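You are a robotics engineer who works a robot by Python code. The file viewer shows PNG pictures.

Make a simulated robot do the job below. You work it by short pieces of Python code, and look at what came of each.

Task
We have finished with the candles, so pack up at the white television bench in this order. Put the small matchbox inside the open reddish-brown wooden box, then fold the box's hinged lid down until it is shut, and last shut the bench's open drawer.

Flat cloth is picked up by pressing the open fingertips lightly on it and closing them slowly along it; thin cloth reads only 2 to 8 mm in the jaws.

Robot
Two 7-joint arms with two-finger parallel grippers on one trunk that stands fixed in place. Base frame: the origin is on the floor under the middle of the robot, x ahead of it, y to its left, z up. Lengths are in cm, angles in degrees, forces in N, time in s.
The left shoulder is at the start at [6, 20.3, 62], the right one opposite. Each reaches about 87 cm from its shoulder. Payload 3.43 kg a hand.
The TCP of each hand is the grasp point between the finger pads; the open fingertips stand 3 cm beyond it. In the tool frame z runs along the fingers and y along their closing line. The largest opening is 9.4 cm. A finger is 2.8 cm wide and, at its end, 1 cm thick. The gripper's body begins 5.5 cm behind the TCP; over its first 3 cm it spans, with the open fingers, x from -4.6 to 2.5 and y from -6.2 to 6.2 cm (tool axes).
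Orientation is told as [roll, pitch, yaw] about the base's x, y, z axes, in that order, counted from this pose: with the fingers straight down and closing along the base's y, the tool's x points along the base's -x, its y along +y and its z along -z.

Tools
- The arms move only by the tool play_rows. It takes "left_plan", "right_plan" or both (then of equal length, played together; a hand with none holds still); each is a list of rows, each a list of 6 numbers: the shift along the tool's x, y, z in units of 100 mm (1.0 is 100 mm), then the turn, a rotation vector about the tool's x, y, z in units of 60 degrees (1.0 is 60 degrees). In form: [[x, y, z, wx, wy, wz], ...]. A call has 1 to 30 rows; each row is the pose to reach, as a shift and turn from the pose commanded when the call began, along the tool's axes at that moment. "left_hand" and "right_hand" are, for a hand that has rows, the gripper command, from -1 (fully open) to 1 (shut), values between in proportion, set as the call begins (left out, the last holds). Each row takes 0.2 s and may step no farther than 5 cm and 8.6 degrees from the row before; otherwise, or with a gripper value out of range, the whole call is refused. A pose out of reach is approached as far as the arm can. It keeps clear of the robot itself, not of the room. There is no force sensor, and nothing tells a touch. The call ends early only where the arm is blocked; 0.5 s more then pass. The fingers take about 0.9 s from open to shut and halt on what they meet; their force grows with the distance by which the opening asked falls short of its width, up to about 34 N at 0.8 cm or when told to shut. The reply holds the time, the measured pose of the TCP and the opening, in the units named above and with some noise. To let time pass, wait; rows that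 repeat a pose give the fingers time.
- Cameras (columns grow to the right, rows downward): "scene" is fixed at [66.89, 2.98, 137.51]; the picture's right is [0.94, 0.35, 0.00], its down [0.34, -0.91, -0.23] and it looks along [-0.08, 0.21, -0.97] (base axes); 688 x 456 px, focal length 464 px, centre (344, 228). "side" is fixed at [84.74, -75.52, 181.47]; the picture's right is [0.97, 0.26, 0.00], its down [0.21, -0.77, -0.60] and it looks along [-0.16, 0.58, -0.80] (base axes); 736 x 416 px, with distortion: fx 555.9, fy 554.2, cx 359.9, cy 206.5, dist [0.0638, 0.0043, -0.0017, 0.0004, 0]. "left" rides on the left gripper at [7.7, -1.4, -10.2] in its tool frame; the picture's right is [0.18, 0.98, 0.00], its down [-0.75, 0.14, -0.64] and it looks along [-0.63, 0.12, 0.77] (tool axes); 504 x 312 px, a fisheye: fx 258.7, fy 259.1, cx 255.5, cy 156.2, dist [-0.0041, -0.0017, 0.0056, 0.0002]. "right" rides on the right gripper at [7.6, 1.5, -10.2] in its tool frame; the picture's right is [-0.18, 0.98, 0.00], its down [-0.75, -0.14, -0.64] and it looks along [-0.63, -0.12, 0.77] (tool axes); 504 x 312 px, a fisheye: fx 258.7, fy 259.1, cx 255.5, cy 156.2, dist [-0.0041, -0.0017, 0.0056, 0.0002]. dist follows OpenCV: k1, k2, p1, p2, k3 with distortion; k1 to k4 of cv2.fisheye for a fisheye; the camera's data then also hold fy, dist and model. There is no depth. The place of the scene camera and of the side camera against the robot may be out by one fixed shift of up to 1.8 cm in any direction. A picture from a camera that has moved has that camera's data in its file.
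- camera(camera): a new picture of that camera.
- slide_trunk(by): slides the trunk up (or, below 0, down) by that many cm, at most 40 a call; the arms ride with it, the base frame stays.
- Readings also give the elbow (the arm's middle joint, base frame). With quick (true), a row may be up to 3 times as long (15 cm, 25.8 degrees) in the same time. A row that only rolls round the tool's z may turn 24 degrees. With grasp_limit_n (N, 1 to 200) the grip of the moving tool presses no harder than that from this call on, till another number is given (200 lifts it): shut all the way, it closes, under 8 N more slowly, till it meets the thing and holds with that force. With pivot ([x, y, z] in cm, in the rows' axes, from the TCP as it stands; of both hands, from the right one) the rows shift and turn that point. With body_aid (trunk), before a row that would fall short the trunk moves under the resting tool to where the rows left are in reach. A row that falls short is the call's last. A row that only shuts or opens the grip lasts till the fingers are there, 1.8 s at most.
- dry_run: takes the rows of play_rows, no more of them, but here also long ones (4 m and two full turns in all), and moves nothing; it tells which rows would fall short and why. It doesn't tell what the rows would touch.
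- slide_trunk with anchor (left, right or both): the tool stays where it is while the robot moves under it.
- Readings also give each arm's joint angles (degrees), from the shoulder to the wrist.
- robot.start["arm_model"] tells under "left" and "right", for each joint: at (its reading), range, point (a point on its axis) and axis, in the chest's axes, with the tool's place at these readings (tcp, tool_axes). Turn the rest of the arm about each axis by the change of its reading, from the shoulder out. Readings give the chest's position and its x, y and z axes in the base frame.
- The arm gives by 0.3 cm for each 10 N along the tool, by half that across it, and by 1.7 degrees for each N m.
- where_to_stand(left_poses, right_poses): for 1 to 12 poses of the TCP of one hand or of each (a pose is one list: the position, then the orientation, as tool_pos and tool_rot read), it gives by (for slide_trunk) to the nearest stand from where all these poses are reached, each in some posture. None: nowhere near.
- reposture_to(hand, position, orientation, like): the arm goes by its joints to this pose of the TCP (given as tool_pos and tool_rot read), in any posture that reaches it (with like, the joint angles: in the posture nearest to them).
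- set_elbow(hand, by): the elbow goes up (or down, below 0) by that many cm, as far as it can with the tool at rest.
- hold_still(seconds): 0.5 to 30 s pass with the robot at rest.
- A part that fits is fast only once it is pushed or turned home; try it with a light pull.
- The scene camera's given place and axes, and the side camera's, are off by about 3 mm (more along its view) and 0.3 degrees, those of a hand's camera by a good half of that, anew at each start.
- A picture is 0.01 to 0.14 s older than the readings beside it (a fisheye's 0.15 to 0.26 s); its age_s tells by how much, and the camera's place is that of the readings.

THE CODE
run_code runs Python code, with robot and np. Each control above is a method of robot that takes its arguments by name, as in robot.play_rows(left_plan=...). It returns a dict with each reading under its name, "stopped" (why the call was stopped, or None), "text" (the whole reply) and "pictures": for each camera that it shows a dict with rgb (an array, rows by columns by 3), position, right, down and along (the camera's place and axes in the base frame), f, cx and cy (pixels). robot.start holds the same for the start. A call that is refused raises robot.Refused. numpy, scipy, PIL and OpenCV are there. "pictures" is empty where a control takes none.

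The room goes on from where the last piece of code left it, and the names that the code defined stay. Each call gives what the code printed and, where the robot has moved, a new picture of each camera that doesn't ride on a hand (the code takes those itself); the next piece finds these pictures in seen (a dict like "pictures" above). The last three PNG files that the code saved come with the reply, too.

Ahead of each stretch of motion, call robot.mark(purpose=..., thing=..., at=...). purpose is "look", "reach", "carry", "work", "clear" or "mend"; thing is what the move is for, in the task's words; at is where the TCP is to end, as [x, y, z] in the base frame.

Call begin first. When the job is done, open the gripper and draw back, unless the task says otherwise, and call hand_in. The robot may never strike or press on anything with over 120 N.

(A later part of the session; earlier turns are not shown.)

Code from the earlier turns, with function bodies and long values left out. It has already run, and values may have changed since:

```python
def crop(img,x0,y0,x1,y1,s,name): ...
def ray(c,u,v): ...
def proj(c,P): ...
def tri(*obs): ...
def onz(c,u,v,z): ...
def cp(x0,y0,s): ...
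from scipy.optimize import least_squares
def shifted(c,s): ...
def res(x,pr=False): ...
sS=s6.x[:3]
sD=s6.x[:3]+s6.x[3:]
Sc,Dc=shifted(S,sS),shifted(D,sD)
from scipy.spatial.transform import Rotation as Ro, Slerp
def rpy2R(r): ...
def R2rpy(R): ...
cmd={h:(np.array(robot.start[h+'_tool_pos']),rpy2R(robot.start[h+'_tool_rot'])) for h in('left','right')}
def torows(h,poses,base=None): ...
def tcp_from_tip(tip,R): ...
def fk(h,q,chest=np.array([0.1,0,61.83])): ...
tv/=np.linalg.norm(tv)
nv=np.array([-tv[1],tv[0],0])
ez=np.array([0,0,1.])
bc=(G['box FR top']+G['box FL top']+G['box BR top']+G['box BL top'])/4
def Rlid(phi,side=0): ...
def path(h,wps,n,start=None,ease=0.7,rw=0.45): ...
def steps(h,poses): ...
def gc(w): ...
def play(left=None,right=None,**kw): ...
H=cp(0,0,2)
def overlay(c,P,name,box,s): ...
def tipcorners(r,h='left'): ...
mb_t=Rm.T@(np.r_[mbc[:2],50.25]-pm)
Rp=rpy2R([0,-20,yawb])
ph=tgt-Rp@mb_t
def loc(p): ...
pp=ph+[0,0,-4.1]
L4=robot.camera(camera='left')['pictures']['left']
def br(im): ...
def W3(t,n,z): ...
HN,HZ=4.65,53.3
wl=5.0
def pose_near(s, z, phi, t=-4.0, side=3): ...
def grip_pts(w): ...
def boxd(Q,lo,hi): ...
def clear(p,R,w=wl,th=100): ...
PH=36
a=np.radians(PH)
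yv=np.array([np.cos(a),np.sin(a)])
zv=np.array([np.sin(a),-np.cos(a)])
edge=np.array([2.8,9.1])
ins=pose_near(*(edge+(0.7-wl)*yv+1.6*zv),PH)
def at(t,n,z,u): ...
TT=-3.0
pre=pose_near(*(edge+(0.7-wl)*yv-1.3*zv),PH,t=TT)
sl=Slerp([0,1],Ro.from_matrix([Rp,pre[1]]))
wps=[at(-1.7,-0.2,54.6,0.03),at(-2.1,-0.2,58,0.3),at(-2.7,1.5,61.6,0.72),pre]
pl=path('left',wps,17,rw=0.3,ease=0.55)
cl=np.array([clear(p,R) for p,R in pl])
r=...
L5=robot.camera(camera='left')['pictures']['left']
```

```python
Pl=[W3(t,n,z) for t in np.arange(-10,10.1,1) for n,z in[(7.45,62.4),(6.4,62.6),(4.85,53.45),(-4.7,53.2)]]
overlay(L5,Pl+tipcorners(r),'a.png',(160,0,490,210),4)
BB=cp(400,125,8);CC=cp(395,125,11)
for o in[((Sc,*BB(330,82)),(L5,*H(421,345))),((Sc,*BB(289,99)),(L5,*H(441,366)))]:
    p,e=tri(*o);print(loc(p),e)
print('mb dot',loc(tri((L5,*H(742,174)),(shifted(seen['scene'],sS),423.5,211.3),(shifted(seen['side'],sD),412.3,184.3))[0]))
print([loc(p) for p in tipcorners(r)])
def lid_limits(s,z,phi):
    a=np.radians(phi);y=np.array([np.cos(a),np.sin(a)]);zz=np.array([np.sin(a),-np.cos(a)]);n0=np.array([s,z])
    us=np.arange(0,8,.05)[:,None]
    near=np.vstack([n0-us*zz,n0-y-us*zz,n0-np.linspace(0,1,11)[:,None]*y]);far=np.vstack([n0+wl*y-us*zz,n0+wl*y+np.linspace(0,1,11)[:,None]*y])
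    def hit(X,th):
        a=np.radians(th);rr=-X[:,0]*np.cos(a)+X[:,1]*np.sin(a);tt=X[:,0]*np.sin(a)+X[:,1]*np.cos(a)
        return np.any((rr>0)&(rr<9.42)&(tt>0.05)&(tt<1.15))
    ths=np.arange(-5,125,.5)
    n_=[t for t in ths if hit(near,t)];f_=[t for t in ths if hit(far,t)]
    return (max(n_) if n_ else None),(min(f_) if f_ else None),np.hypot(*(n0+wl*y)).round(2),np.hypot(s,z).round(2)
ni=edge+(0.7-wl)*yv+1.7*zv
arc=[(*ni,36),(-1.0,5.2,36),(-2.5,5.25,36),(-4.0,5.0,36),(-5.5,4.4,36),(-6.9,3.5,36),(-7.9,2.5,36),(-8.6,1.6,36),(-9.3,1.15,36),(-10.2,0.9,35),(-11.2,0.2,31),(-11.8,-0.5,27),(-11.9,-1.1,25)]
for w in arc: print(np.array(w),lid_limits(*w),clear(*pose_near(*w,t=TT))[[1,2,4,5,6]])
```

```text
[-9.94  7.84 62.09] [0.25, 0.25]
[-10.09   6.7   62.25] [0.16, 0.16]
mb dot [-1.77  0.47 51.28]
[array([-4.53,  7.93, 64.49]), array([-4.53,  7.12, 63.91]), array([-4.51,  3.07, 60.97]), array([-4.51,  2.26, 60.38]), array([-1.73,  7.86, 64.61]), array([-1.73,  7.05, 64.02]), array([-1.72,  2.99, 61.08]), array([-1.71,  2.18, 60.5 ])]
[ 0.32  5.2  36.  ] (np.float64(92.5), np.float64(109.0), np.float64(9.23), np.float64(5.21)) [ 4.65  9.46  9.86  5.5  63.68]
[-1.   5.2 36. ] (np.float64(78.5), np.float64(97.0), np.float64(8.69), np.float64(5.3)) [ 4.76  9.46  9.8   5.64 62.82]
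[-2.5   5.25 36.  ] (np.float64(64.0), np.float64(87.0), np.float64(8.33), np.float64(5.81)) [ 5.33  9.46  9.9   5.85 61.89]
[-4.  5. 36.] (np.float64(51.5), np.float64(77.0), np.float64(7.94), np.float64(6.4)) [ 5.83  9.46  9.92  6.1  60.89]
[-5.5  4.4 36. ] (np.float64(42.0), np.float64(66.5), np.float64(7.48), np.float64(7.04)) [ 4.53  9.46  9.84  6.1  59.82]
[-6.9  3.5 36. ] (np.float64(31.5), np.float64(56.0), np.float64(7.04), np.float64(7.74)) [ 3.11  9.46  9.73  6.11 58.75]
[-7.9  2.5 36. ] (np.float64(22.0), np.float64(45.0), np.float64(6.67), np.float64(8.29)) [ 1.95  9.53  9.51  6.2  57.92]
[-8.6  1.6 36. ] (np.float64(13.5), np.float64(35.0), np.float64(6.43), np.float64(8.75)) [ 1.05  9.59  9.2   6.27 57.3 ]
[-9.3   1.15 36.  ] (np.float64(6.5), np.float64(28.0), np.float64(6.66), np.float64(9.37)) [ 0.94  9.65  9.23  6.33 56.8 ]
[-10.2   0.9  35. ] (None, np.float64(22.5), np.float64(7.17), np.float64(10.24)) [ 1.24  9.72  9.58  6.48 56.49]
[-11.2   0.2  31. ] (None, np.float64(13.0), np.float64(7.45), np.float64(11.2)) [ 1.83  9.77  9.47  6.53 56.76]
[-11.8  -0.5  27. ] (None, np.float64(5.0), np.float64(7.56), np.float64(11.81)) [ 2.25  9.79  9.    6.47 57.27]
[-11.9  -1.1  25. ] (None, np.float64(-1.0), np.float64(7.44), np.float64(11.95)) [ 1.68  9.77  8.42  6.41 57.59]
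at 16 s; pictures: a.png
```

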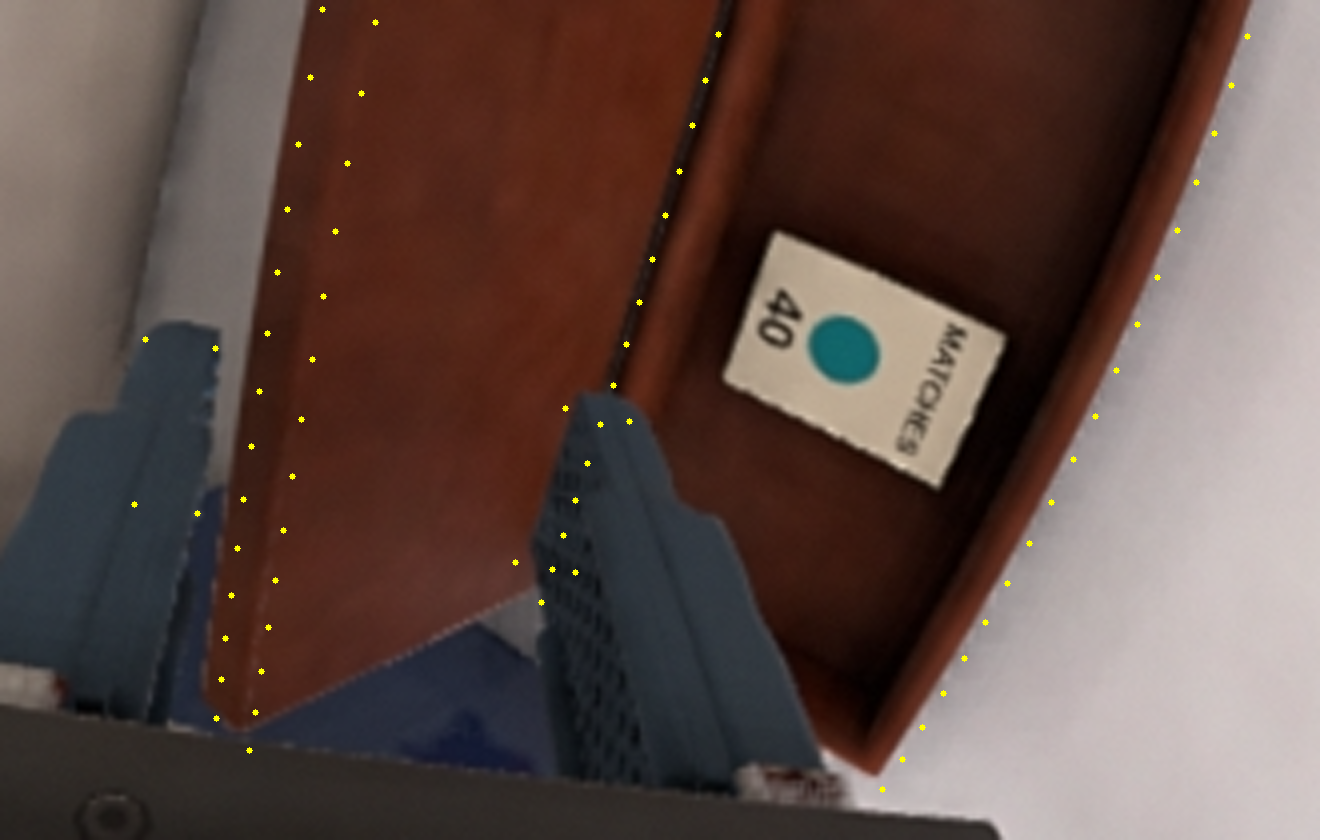

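```python
rr=robot.camera(camera='left');L6=rr['pictures']['left'];print(rr['text']);print(L6['position'],L5['position'],L6['age_s'])
overlay(L6,Pl+tipcorners(r),'a.png',(160,0,490,210),4)
S6=shifted(robot.camera(camera='scene')['pictures']['scene'],sS);D6=shifted(robot.camera(camera='side')['pictures']['side'],sD)
def dot(c,box):
    x0,y0,x1,y1=box;im=c['rgb'][y0:y1,x0:x1].astype(float)
    m=np.clip(np.minimum(im[...,1],im[...,2])-im[...,0]-15,0,None);ys,xs=np.mgrid[y0:y1,x0:x1]
    return (m*xs).sum()/m.sum(),(m*ys).sum()/m.sum()
o=[(L6,*dot(L6,(350,65,395,110))),(S6,*dot(S6,(415,203,432,220))),(D6,*dot(D6,(404,177,420,192)))]
print([x[1:] for x in o]);p,e=tri(*o);print(loc(p),e)
```

```text
taken
[76.84 25.15 74.14] [76.84 25.15 74.14] 0.174
[(np.float64(370.54200077851306), np.float64(87.0025690930323)), (np.float64(423.39774207555365), np.float64(210.7320885801129)), (np.float64(413.0927835051546), np.float64(183.1958762886598))]
[-1.68  0.44 51.88] [0.24, 0.13, 0.16]
at 16 s; pictures: a.png
```

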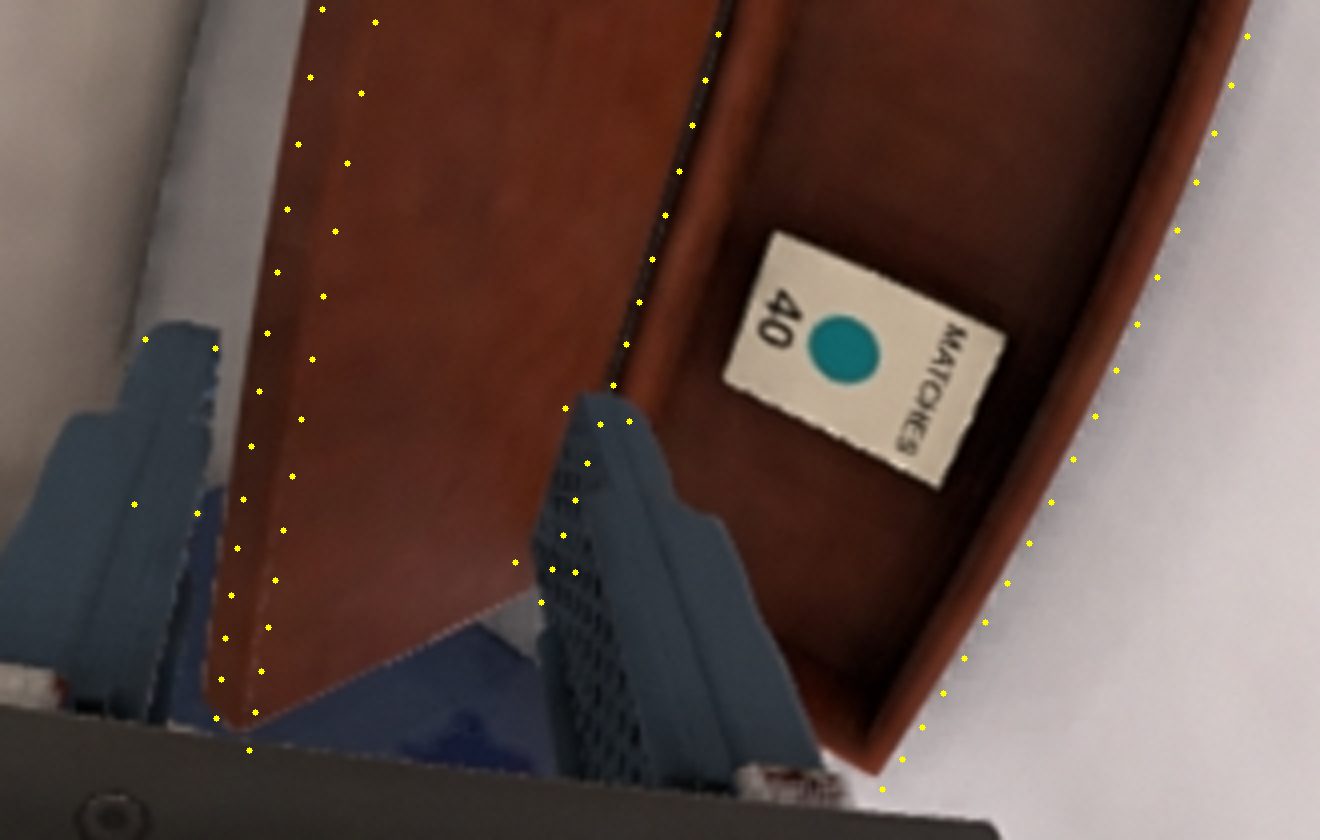

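```python
HN=4.92
pn=lambda s,z,phi:pose_near(s,z,phi,t=TT)
a1=edge+(0.7-wl)*yv-0.2*zv;a2=edge+(0.65-wl)*yv+1.3*zv
wps=[pn(*a1,36),pn(*a2,36),pn(-0.6,5.15,36),pn(-2.3,5.25,36),pn(-3.8,5.05,36)]
pl=path('left',wps,12,ease=0.5)
print(steps('left',pl))
robot.mark(purpose='work',thing="box's hinged lid",at=[round(float(x),1) for x in pl[-1][0]])
r=play(left=pl)
L7=robot.camera(camera='left')['pictures']['left']
crop(br(L7['rgb']),0,0,504,312,2,'a.png')
crop(robot.camera(camera='side')['pictures']['side']['rgb'],350,110,490,240,6,'b.png')
```

```text
(np.float64(0.7174949147251992), np.float64(0.0))
t: 19.1
left_tool_pos: [72.96, 31.88, 62.41]
left_tool_rot: [-36.2, 2.3, 141.1]
left_opening: 5.01
left_joint angles: [-9.1, 46.0, -11.6, 59.0, -45.9, 56.7, 159.8]
left_elbow: [32.81, 24.04, 83.17]
right_tool_pos: [44.82, -4.1, 78.58]
right_tool_rot: [-0.1, 0.1, 0.2]
right_opening: 9.4
right_joint angles: [-63.6, 25.4, -41.0, 77.1, -1.9, 91.6, 24.2]
right_elbow: [15.85, -17.06, 94.82]
left joints allow a turn about the tool's z of: [340.0, -50.0]
trunk travel left (down, up): [-17.5, 7.5]
chest position: [0.2, 0.14, 61.87]
chest axes: [[1.0, 0.0, -0.0028], [0.0, 1.0, -0.0005], [0.0028, 0.0005, 1.0]]
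left aim [73.14 31.94 62.24] [-36.04   2.43 140.87]
at 19 s; pictures: scene, side, a.png, b.png
```

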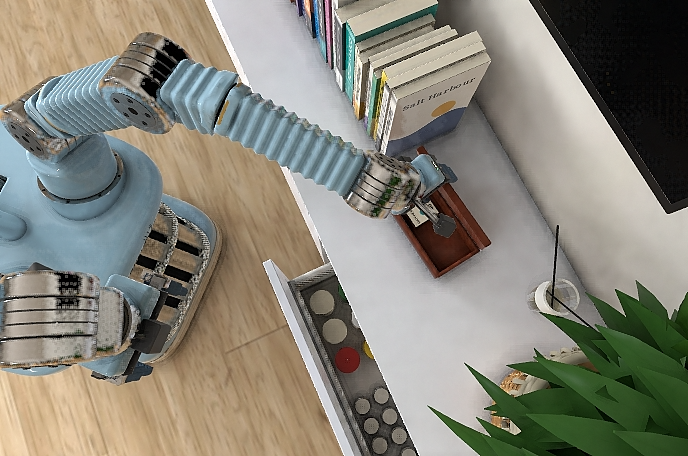

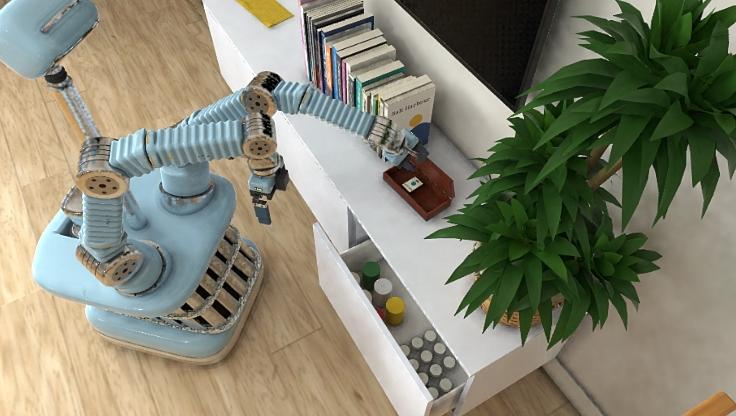

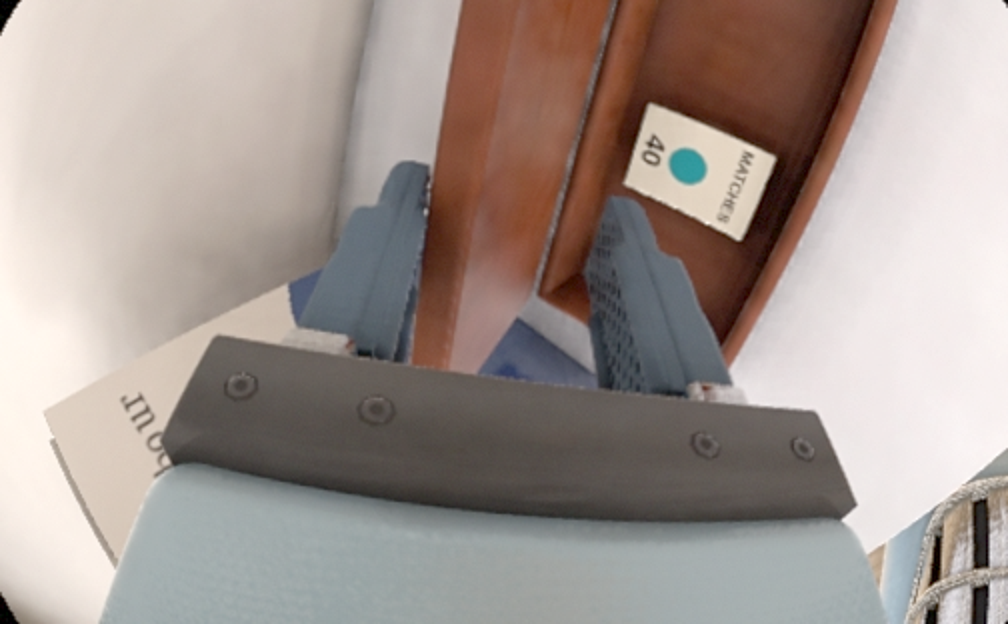

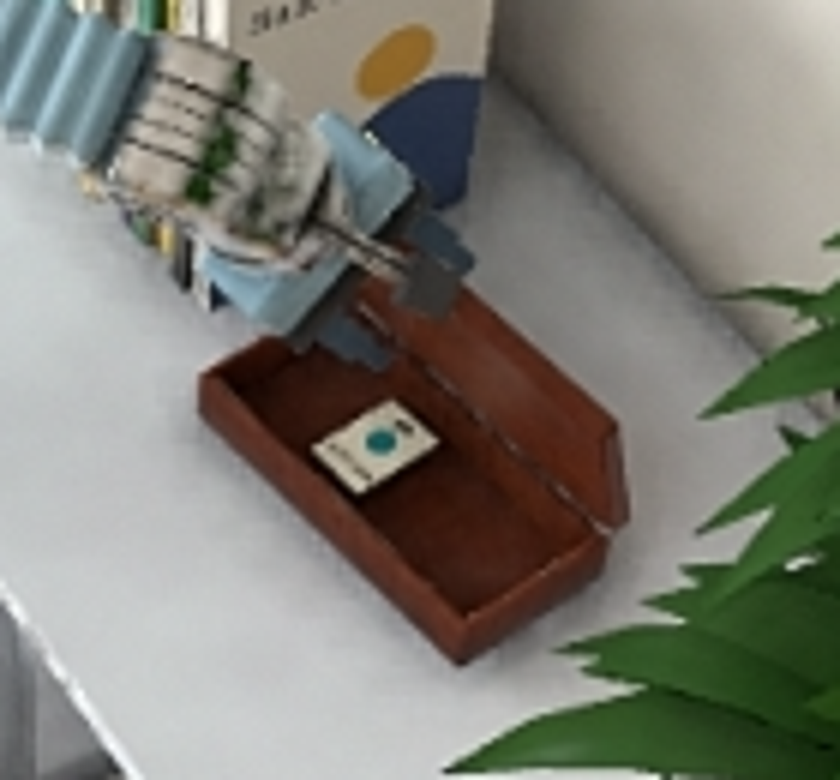

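```python
HN=4.8
arc2=[(-5.5,4.45,36),(-6.9,3.55,36),(-8.0,2.55,35),(-8.8,1.7,34),(-9.6,1.2,33),(-10.5,0.8,31),(-11.3,0.2,28),(-11.8,-0.5,25.5),(-11.9,-1.3,24.5)]
pl=path('left',[pn(*w) for w in arc2],17,ease=0.7,rw=0.1)
print(steps('left',pl))
d=robot.dry_run(left_plan=torows('left',pl));print(d['text'])
if 'every row is in reach' in d['text']:
    robot.mark(purpose='work',thing="box's hinged lid",at=[round(float(x),1) for x in pl[-1][0]])
    r=play(left=pl)
    print([loc(p) for p in tipcorners(r)])
    L8=robot.camera(camera='left')['pictures']['left']
    crop(br(L8['rgb']),0,0,504,312,2,'a.png')
    crop(br(robot.camera(camera='side')['pictures']['side']['rgb']),350,120,490,240,7,'b.png')
```

```text
(np.float64(0.8307661478690699), np.float64(2.3466964692292054))
every row is in reach
t: 22.9
left_tool_pos: [68.37, 25.83, 56.42]
left_tool_rot: [-25.5, 2.9, 141.6]
left_opening: 5.09
left_joint angles: [-10.8, 43.6, -9.7, 72.2, -40.5, 54.2, 165.0]
left_elbow: [31.79, 23.98, 84.3]
right_tool_pos: [44.84, -4.31, 78.69]
right_tool_rot: [0.0, 0.0, 0.2]
right_opening: 9.4
right_joint angles: [-63.5, 25.5, -41.0, 77.2, -1.9, 91.5, 24.2]
right_elbow: [15.69, -17.0, 94.96]
left joints allow a turn about the tool's z of: [350.0, -60.0]
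trunk travel left (down, up): [-17.5, 7.5]
chest position: [0.1, 0.14, 61.88]
chest axes: [[1.0, 0.0, -0.0015], [0.0, 1.0, 0.0], [0.0015, 0.0, 1.0]]
left aim [68.62 26.02 55.76] [-24.53   2.73 141.39]
[array([-4.49, -1.85, 55.17]), array([-4.49, -2.76, 54.74]), array([-4.46, -7.35, 52.55]), array([-4.46, -8.25, 52.12]), array([-1.7 , -1.9 , 55.31]), array([-1.69, -2.81, 54.88]), array([-1.67, -7.4 , 52.69]), array([-1.66, -8.3 , 52.26])]
at 23 s; pictures: scene, side, a.png, b.png
```

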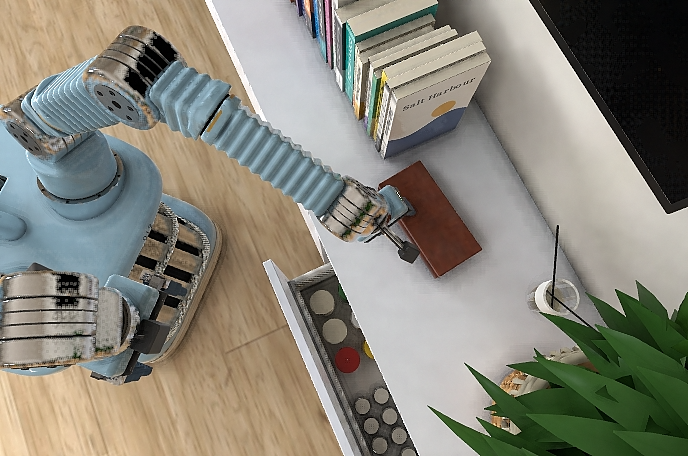

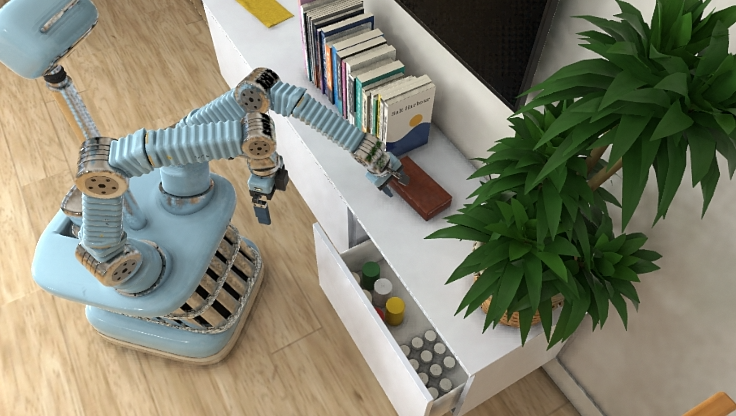

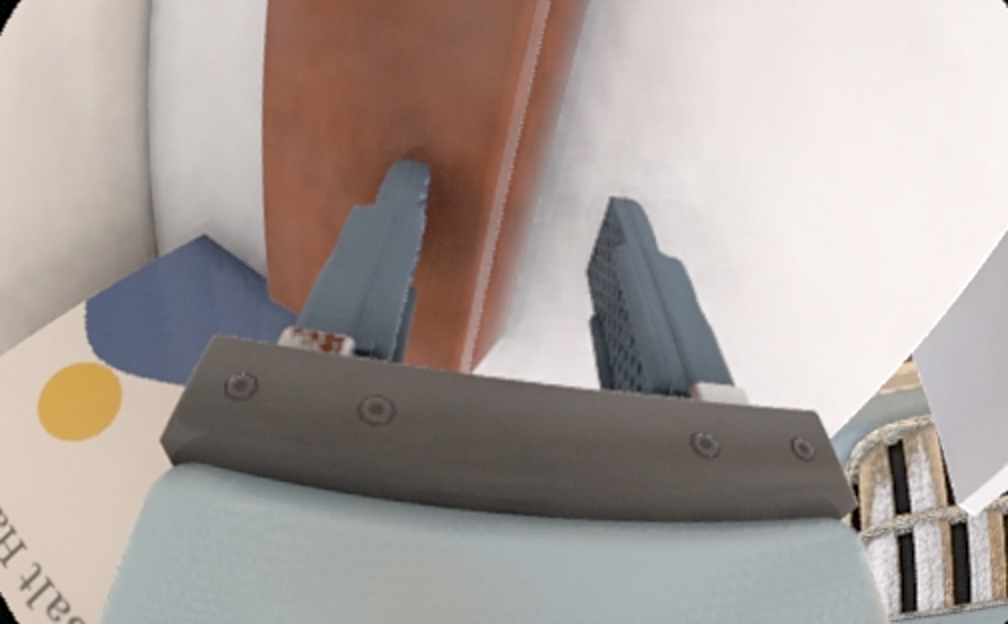

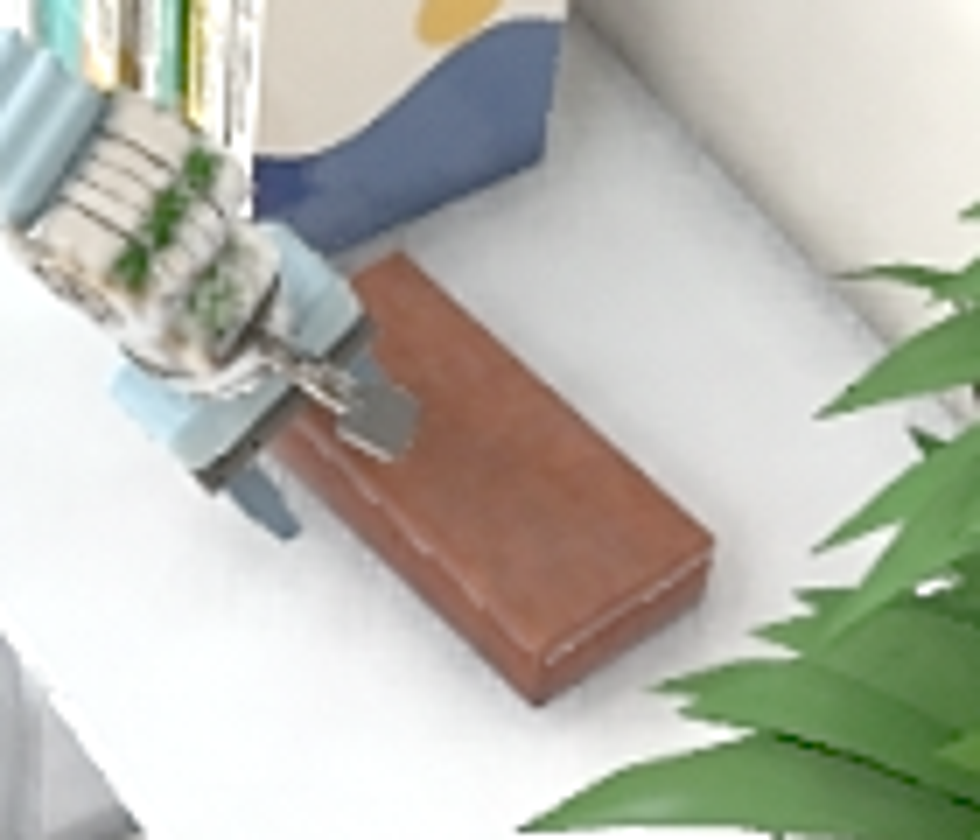

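```python
S8=shifted(seen['scene'],sS);D8=shifted(seen['side'],sD)
crop(br(S8['rgb']),400,150,500,290,7,'a.png')
crop(br(D8['rgb']),410,185,460,228,18,'b.png')
Pl=[W3(t,n,z) for t in(-10,10.1) for n in(-4.7,4.5) for z in(54.45,)]+[W3(10.1,n,53.2) for n in(-4.7,4.5)]+[W3(10.1,n,50.25) for n in(-4.7,4.5)]
D9=dict(D8);D9['rgb']=br(D8['rgb']);overlay(D9,Pl,'c.png',(380,145,460,228),11)
```

```text
at 23 s; pictures: a.png, b.png, c.png
```

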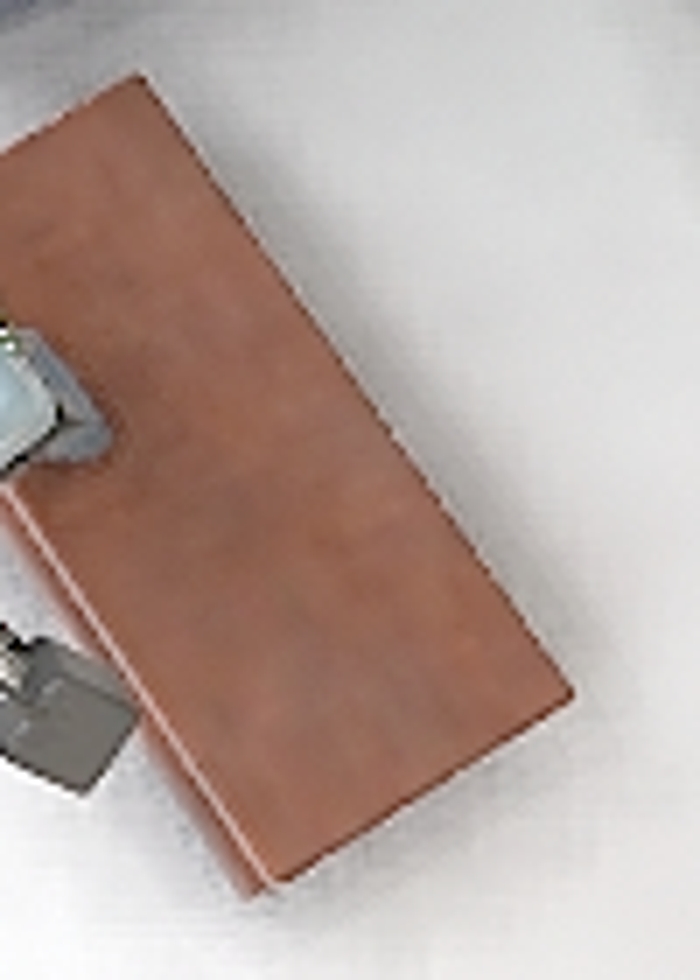

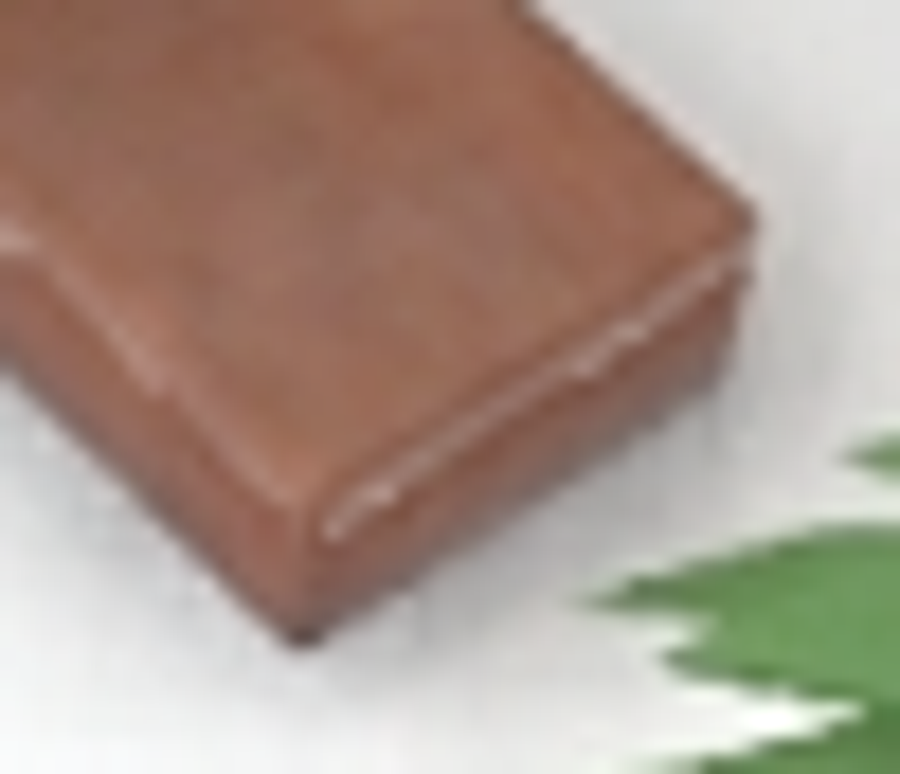

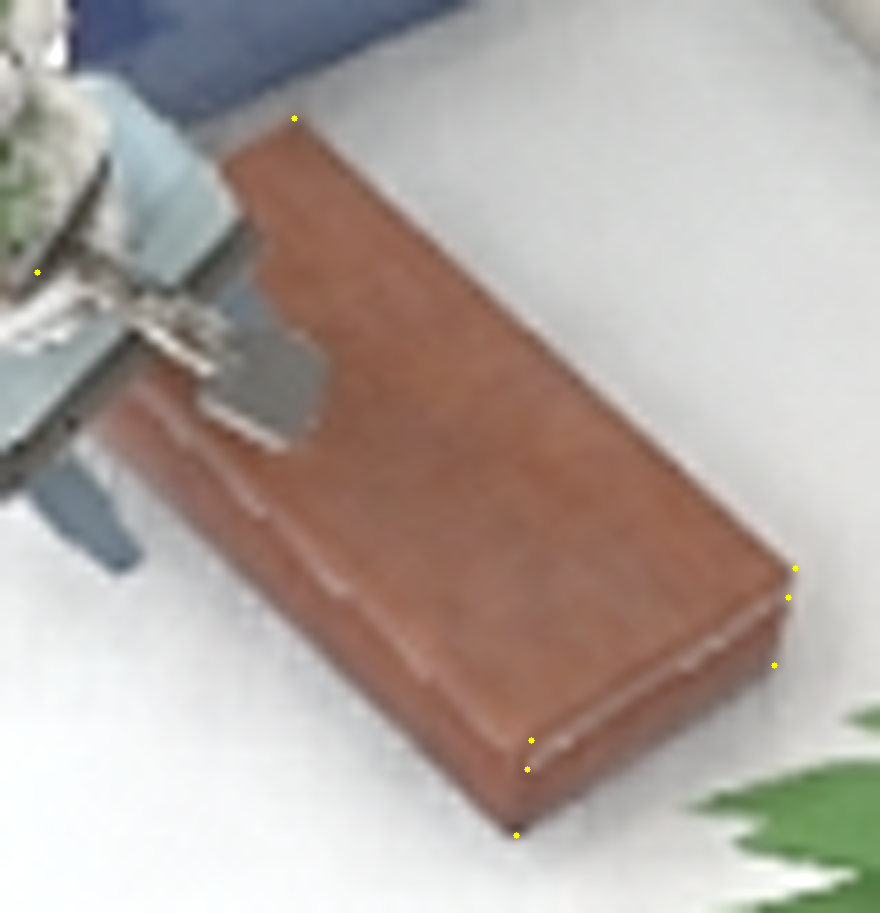

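```python
nb=np.array([1,1,0])/2**.5;tb=np.array([1,-1,0])/2**.5
p0,R0c=cmd['left']
l1=(p0+[-1.2,-1.2,5.0],R0c)
robot.mark(purpose='clear',thing="box's hinged lid",at=[round(float(x),1) for x in l1[0]])
r=play(left=path('left',[l1],4,ease=0.6))
Rd=rpy2R([0,-55,45])
dc=np.array([69.0,-10.35,43.0])
def push_pose(s):
    # s: travel of the leading fingertip corner from the open drawer's face
    return (tcp_from_tip(dc+(s-1.4*np.cos(np.radians(55)))*nb,Rd),Rd)
pr=path('right',[(np.array([55.5,-13.5,57.]),rpy2R([0,-38,31])),push_pose(-2.5)],16)
pl=path('left',[(np.array([52,26,72.]),rpy2R([-12,0,100]))],16)
print(steps('right',pr),steps('left',pl))
for p,R in pr:
    f,b=grip_pts(9.4);X=p+np.vstack([f,b])@R.T;print(p,round((X@nb).max()-41.47,1),round(X[:,2].min(),1))
print(robot.dry_run(left_plan=torows('left',pl),right_plan=torows('right',pr))['text'])
print(robot.dry_run(right_plan=torows('right',pr+[push_pose(s) for s in(0,4,8,12.5)]))['text'])
crop(br(robot.camera(camera='side')['pictures']['side']['rgb']),350,120,490,240,7,'b.png')
```

```text
t: 24.0
left_tool_pos: [67.35, 24.77, 60.86]
left_tool_rot: [-24.5, 3.0, 141.6]
left_opening: 5.0
left_joint angles: [-13.2, 40.0, -9.1, 71.1, -38.6, 59.7, 163.1]
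left_elbow: [30.24, 23.65, 86.11]
right_tool_pos: [44.89, -4.27, 78.68]
right_tool_rot: [-0.1, 0.1, 0.2]
right_opening: 9.4
right_joint angles: [-63.5, 25.4, -41.0, 77.1, -1.9, 91.6, 24.2]
right_elbow: [16.03, -16.9, 94.87]
left joints allow a turn about the tool's z of: [350.0, -10.0]
trunk travel left (down, up): [-17.5, 7.5]
chest position: [0.21, -0.02, 61.93]
chest axes: [[1.0, 0.0, -0.0027], [0.0, 1.0, -0.0005], [0.0027, 0.0005, 1.0]]
left aim [67.42 24.82 60.76] [-24.53   2.73 141.39]
(np.float64(3.4105628803064696), np.float64(6.5262141784614265)) (np.float64(1.6061647956711438), np.float64(3.657865075787603))
[45.15 -4.68 77.64] -5.4 74.6
[45.68 -5.59 76.19] -5.9 73.0
[46.42 -6.72 74.31] -6.6 71.0
[47.37 -8.   72.08] -7.3 68.7
[48.52 -9.32 69.59] -8.1 66.1
[ 49.86 -10.6   66.89] -8.8 63.3
[ 51.36 -11.74  64.08] -8.8 60.5
[ 52.97 -12.66  61.22] -8.4 57.8
[ 54.66 -13.3   58.38] -7.9 55.1
[ 56.37 -13.66  55.63] -7.1 52.4
[ 58.16 -13.94  53.05] -6.2 49.9
[ 59.94 -14.16  50.69] -5.3 47.6
[ 61.6  -14.3   48.62] -4.4 45.6
[ 63.05 -14.38  46.9 ] -3.6 43.9
[ 64.18 -14.42  45.58] -2.9 42.5
[ 64.93 -14.42  44.72] -2.5 41.4
every row is in reach
every row is in reach
at 24 s; pictures: scene, side, b.png
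```

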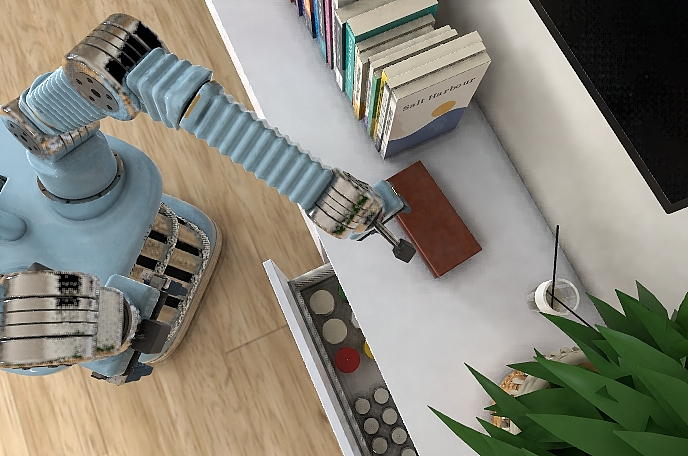

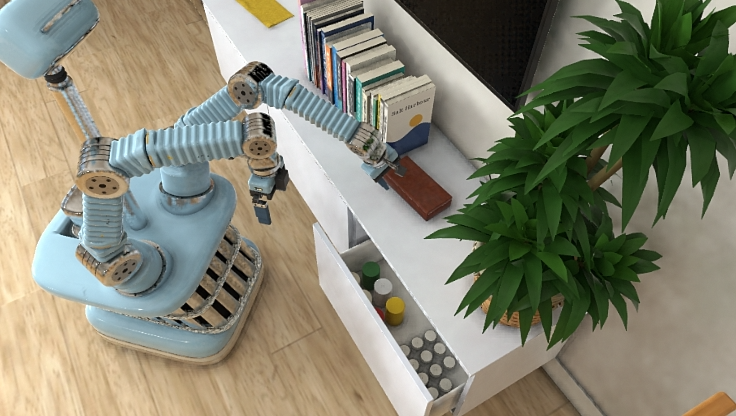

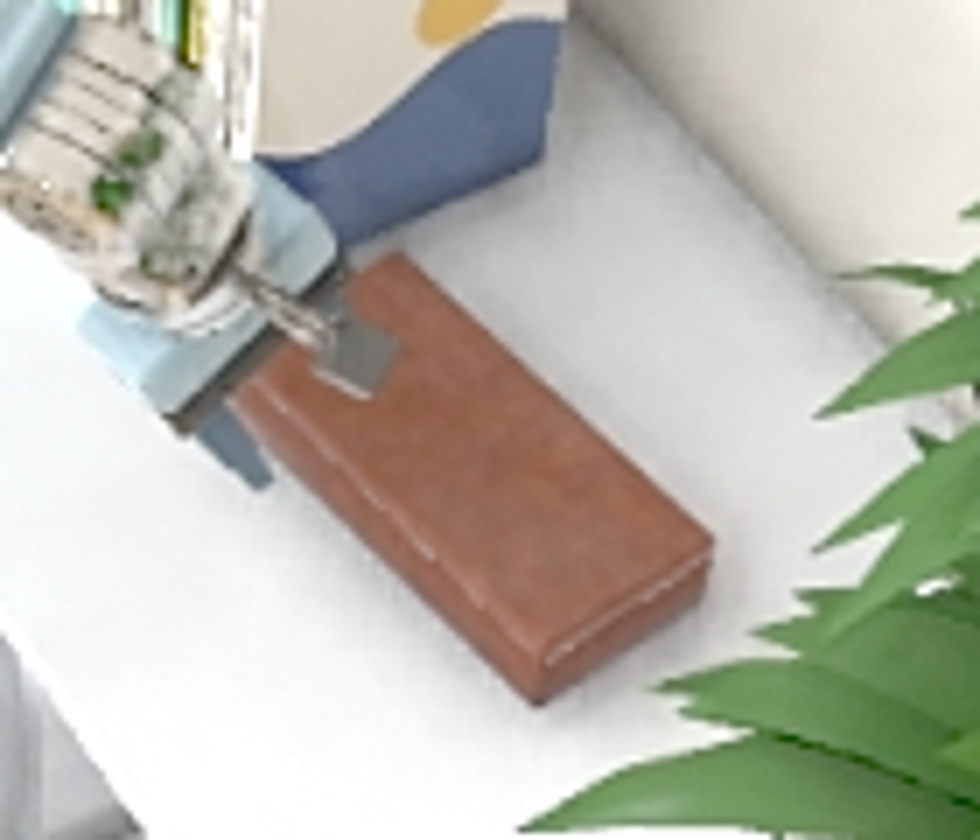

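```python
robot.mark(purpose='reach',thing="bench's open drawer",at=[round(float(x),1) for x in pr[-1][0]])
r=play(left=pl,right=pr,left_hand=-1)
R1=robot.camera(camera='right')['pictures']['right']
def DP(t,s,z): return dc*[1,1,0]+t*tb+s*nb+z*ez
Pd=[DP(t,0,z) for t in np.arange(-29.65,29.7,2.965) for z in(12.45,48.1)]+[DP(t,0,z) for t in(-29.65,29.65) for z in np.arange(12.45,48,3)]
overlay(R1,Pd,'a.png',(0,0,504,312),2)
```

```text
t: 28.5
left_tool_pos: [51.82, 25.81, 72.25]
left_tool_rot: [-11.8, 0.0, 100.0]
left_opening: 9.37
left_joint angles: [-6.8, 10.8, 1.6, 90.4, -25.0, 71.1, 113.0]
left_elbow: [15.83, 30.4, 93.29]
right_tool_pos: [64.97, -14.38, 45.05]
right_tool_rot: [-0.2, -55.1, 44.7]
right_opening: 9.4
right_joint angles: [37.5, 53.0, 40.0, 101.3, 8.7, 2.5, -79.9]
right_elbow: [30.42, -41.65, 73.78]
left joints allow a turn about the tool's z of: [290.0, -60.0]
right joints allow a turn about the tool's z of: [310.0, -170.0]
trunk travel left (down, up): [-17.5, 7.5]
chest position: [0.21, -0.06, 61.93]
chest axes: [[1.0, 0.0, -0.0027], [0.0, 1.0, 0.0002], [0.0027, -0.0002, 1.0]]
left aim [52. 26. 72.] [-12.   0. 100.]
right aim [ 64.93 -14.42  44.72] [  0. -55.  45.]
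at 29 s; pictures: scene, side, a.png
```

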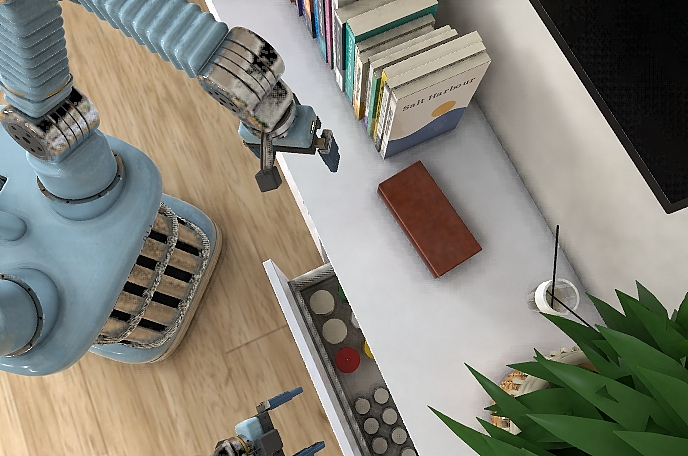

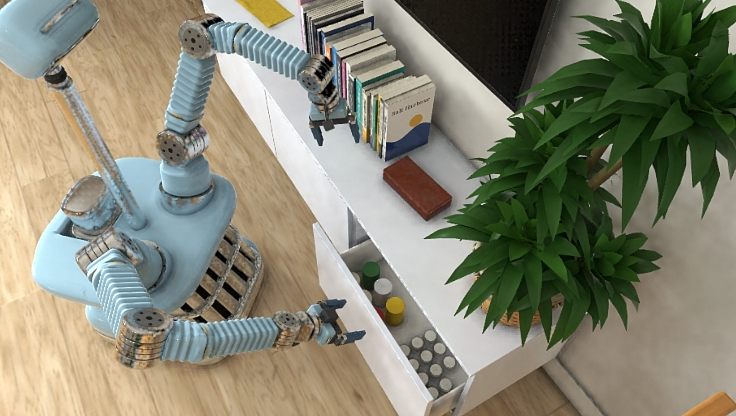

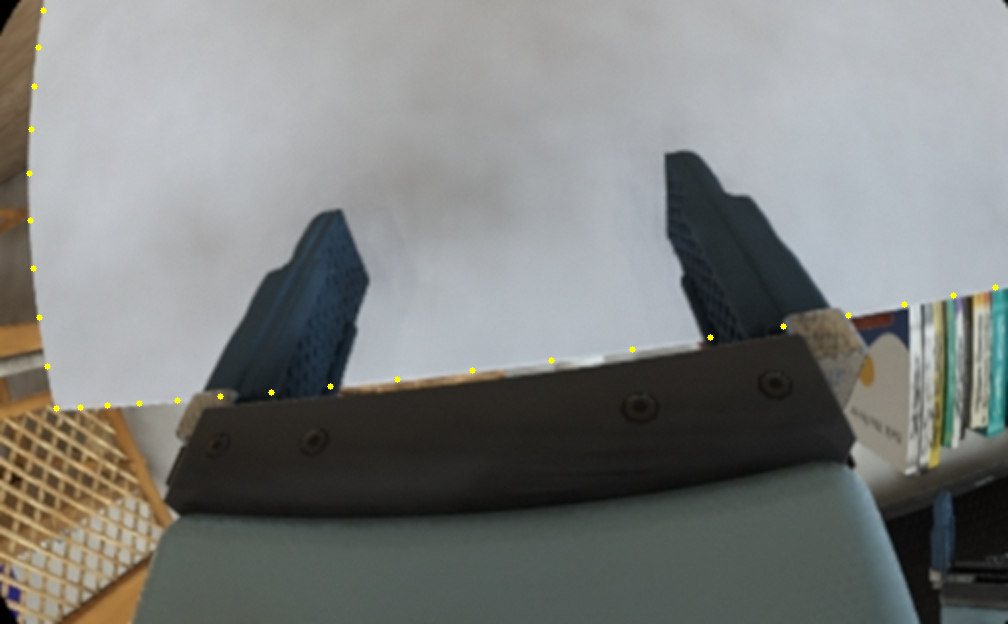

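```python
pr=path('right',[push_pose(12.1)],20,ease=0.85)
print(steps('right',pr))
robot.mark(purpose='work',thing="bench's open drawer",at=[round(float(x),1) for x in pr[-1][0]])
r=play(right=pr)
print([round(float(p@nb-41.47),2) for p in tipcorners(r,'right')])
R2=robot.camera(camera='right')['pictures']['right']
crop(R2['rgb'],0,0,504,312,2,'a.png')
crop(robot.camera(camera='side')['pictures']['side']['rgb'],310,180,500,416,4,'b.png')
crop(robot.camera(camera='scene')['pictures']['scene']['rgb'],270,180,450,456,4,'c.png')
```

```text
(np.float64(1.0371475000000057), np.float64(7.712507349458749e-15))
t: 32.9
left_tool_pos: [51.81, 25.84, 72.24]
left_tool_rot: [-11.8, 0.0, 100.0]
left_opening: 9.37
left_joint angles: [-6.8, 10.8, 1.6, 90.4, -25.0, 71.2, 113.0]
left_elbow: [15.83, 30.4, 93.29]
right_tool_pos: [75.43, -4.27, 44.86]
right_tool_rot: [-0.1, -55.1, 44.9]
right_opening: 9.4
right_joint angles: [11.2, 64.1, 24.1, 72.2, 16.6, 10.6, -74.5]
right_elbow: [37.97, -28.71, 71.36]
right joints allow a turn about the tool's z of: [280.0, -160.0]
trunk travel left (down, up): [-17.5, 7.5]
chest position: [0.22, -0.03, 61.89]
chest axes: [[1.0, 0.0, -0.0029], [0.0, 1.0, -0.0003], [0.0029, 0.0003, 1.0]]
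right aim [75.25 -4.1  44.72] [  0. -55.  45.]
[12.09, 12.09, 12.12, 12.13, 10.49, 10.49, 10.52, 10.53]
at 33 s; pictures: scene, side, a.png, b.png, c.png
```

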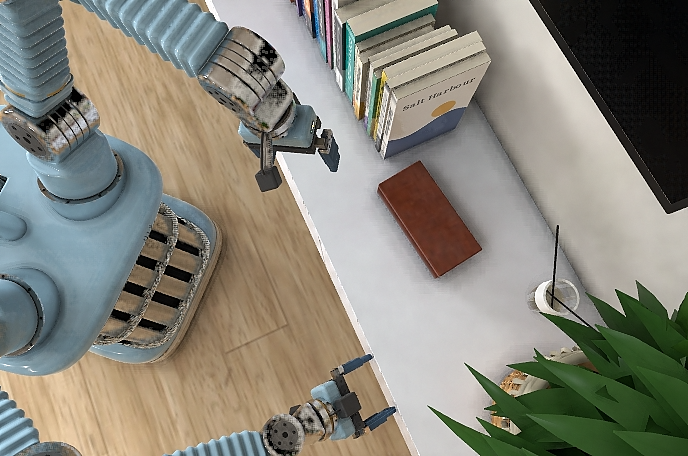

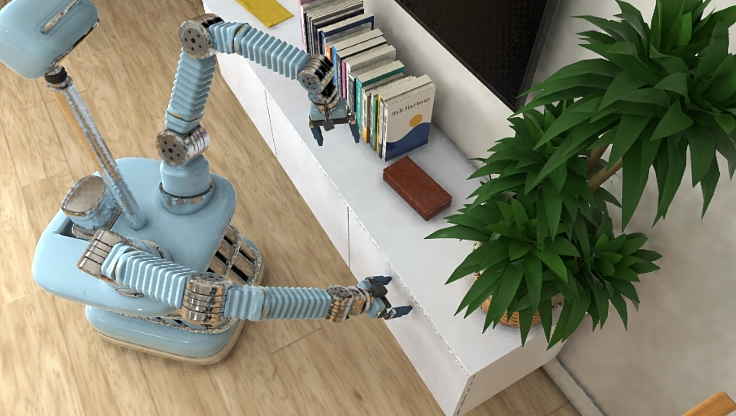

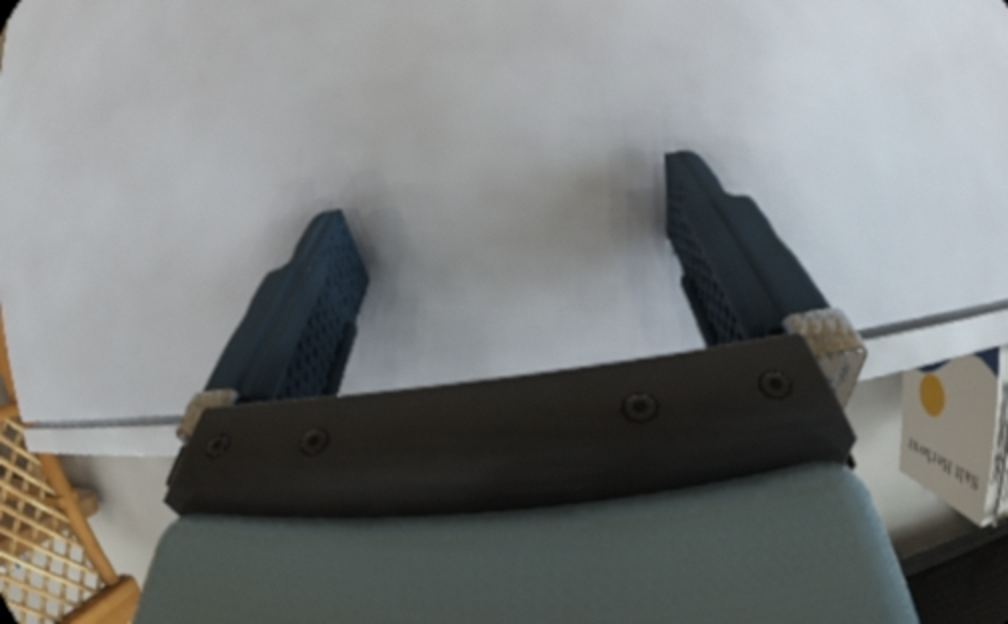

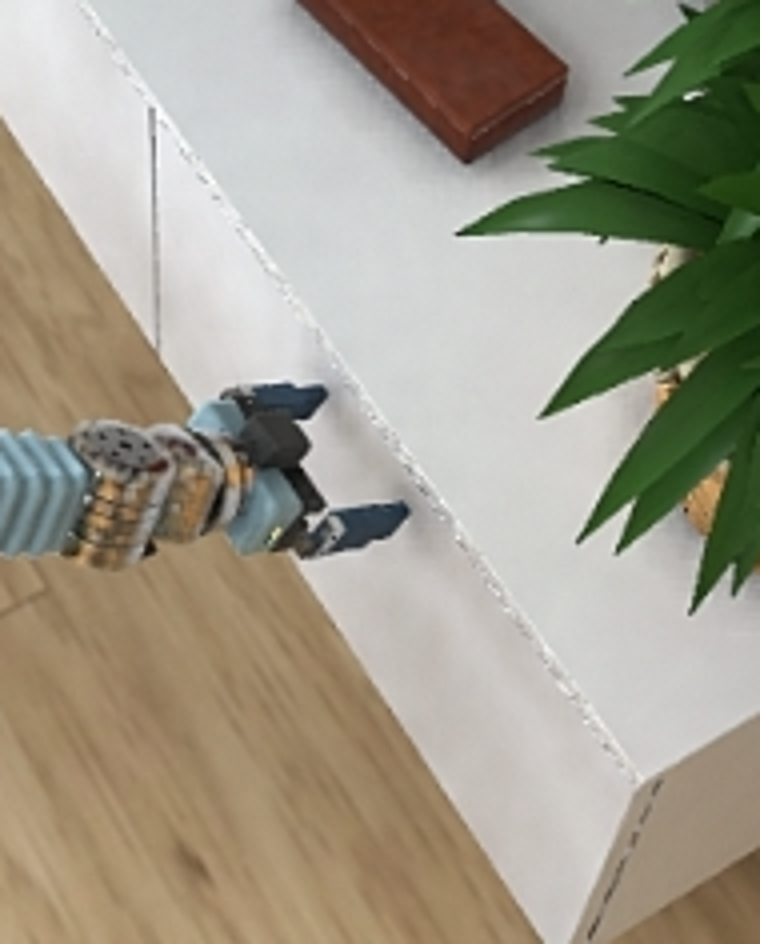

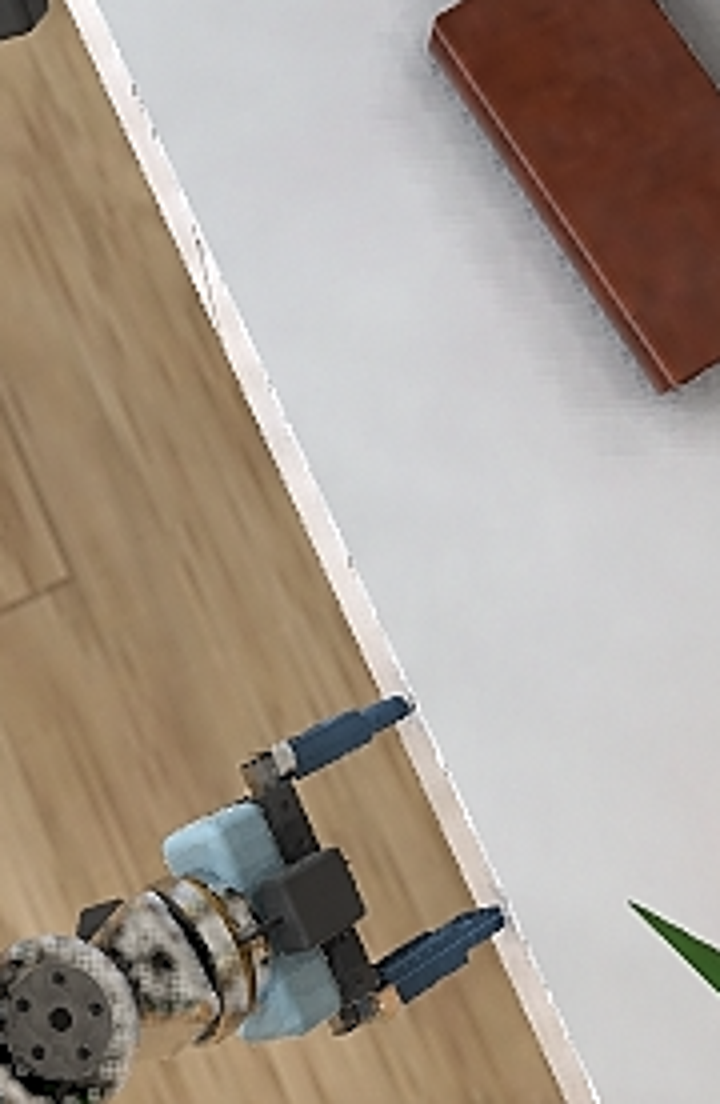

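```python
from scipy.ndimage import map_coordinates
def edge_s(c,t):
    ss=np.arange(9.5,13.3,.02);uv=proj(c,[DP(t,s,12.45) for s in ss])
    v=map_coordinates(c['rgb'][...,2].astype(float),[uv[:,1],uv[:,0]],order=1)
    lo=np.median(v[:40]);hi=np.median(v[-25:]);i=np.argmax(v>(lo+hi)/2);return ss[i]
def flush(S9,D9):
    for nm,c,tr in(('scene',S9,np.arange(-28,-8,.25)),('side',D9,np.r_[np.arange(-28,-25,.25),np.arange(2,27,.25)])):
        td=np.arange(-52,-32,.25)
        a=np.array([edge_s(c,t) for t in td]);b=np.array([edge_s(c,t) for t in tr])
        M=np.c_[np.ones(len(td)+len(tr)),np.r_[td,tr],np.r_[np.zeros(len(td)),np.ones(len(tr))]]
        x=least_squares(lambda x:M@x-np.r_[a,b],[12,0,0],loss='soft_l1',f_scale=.1).x
        print(nm,'door',np.median(a).round(2),'drawer',np.median(b).round(2),'step',x[2].round(3),'slope',x[1].round(4))
flush(shifted(seen['scene'],sS),shifted(seen['side'],sD))
crop(seen['side']['rgb'],440,360,500,416,14,'a.png')
crop(seen['side']['rgb'],325,190,385,290,9,'b.png')
```

```text
scene door 11.56 drawer 11.7 step 0.008 slope 0.0051
side door 11.88 drawer 11.94 step -0.026 slope 0.0018
at 33 s; pictures: a.png, b.png
```

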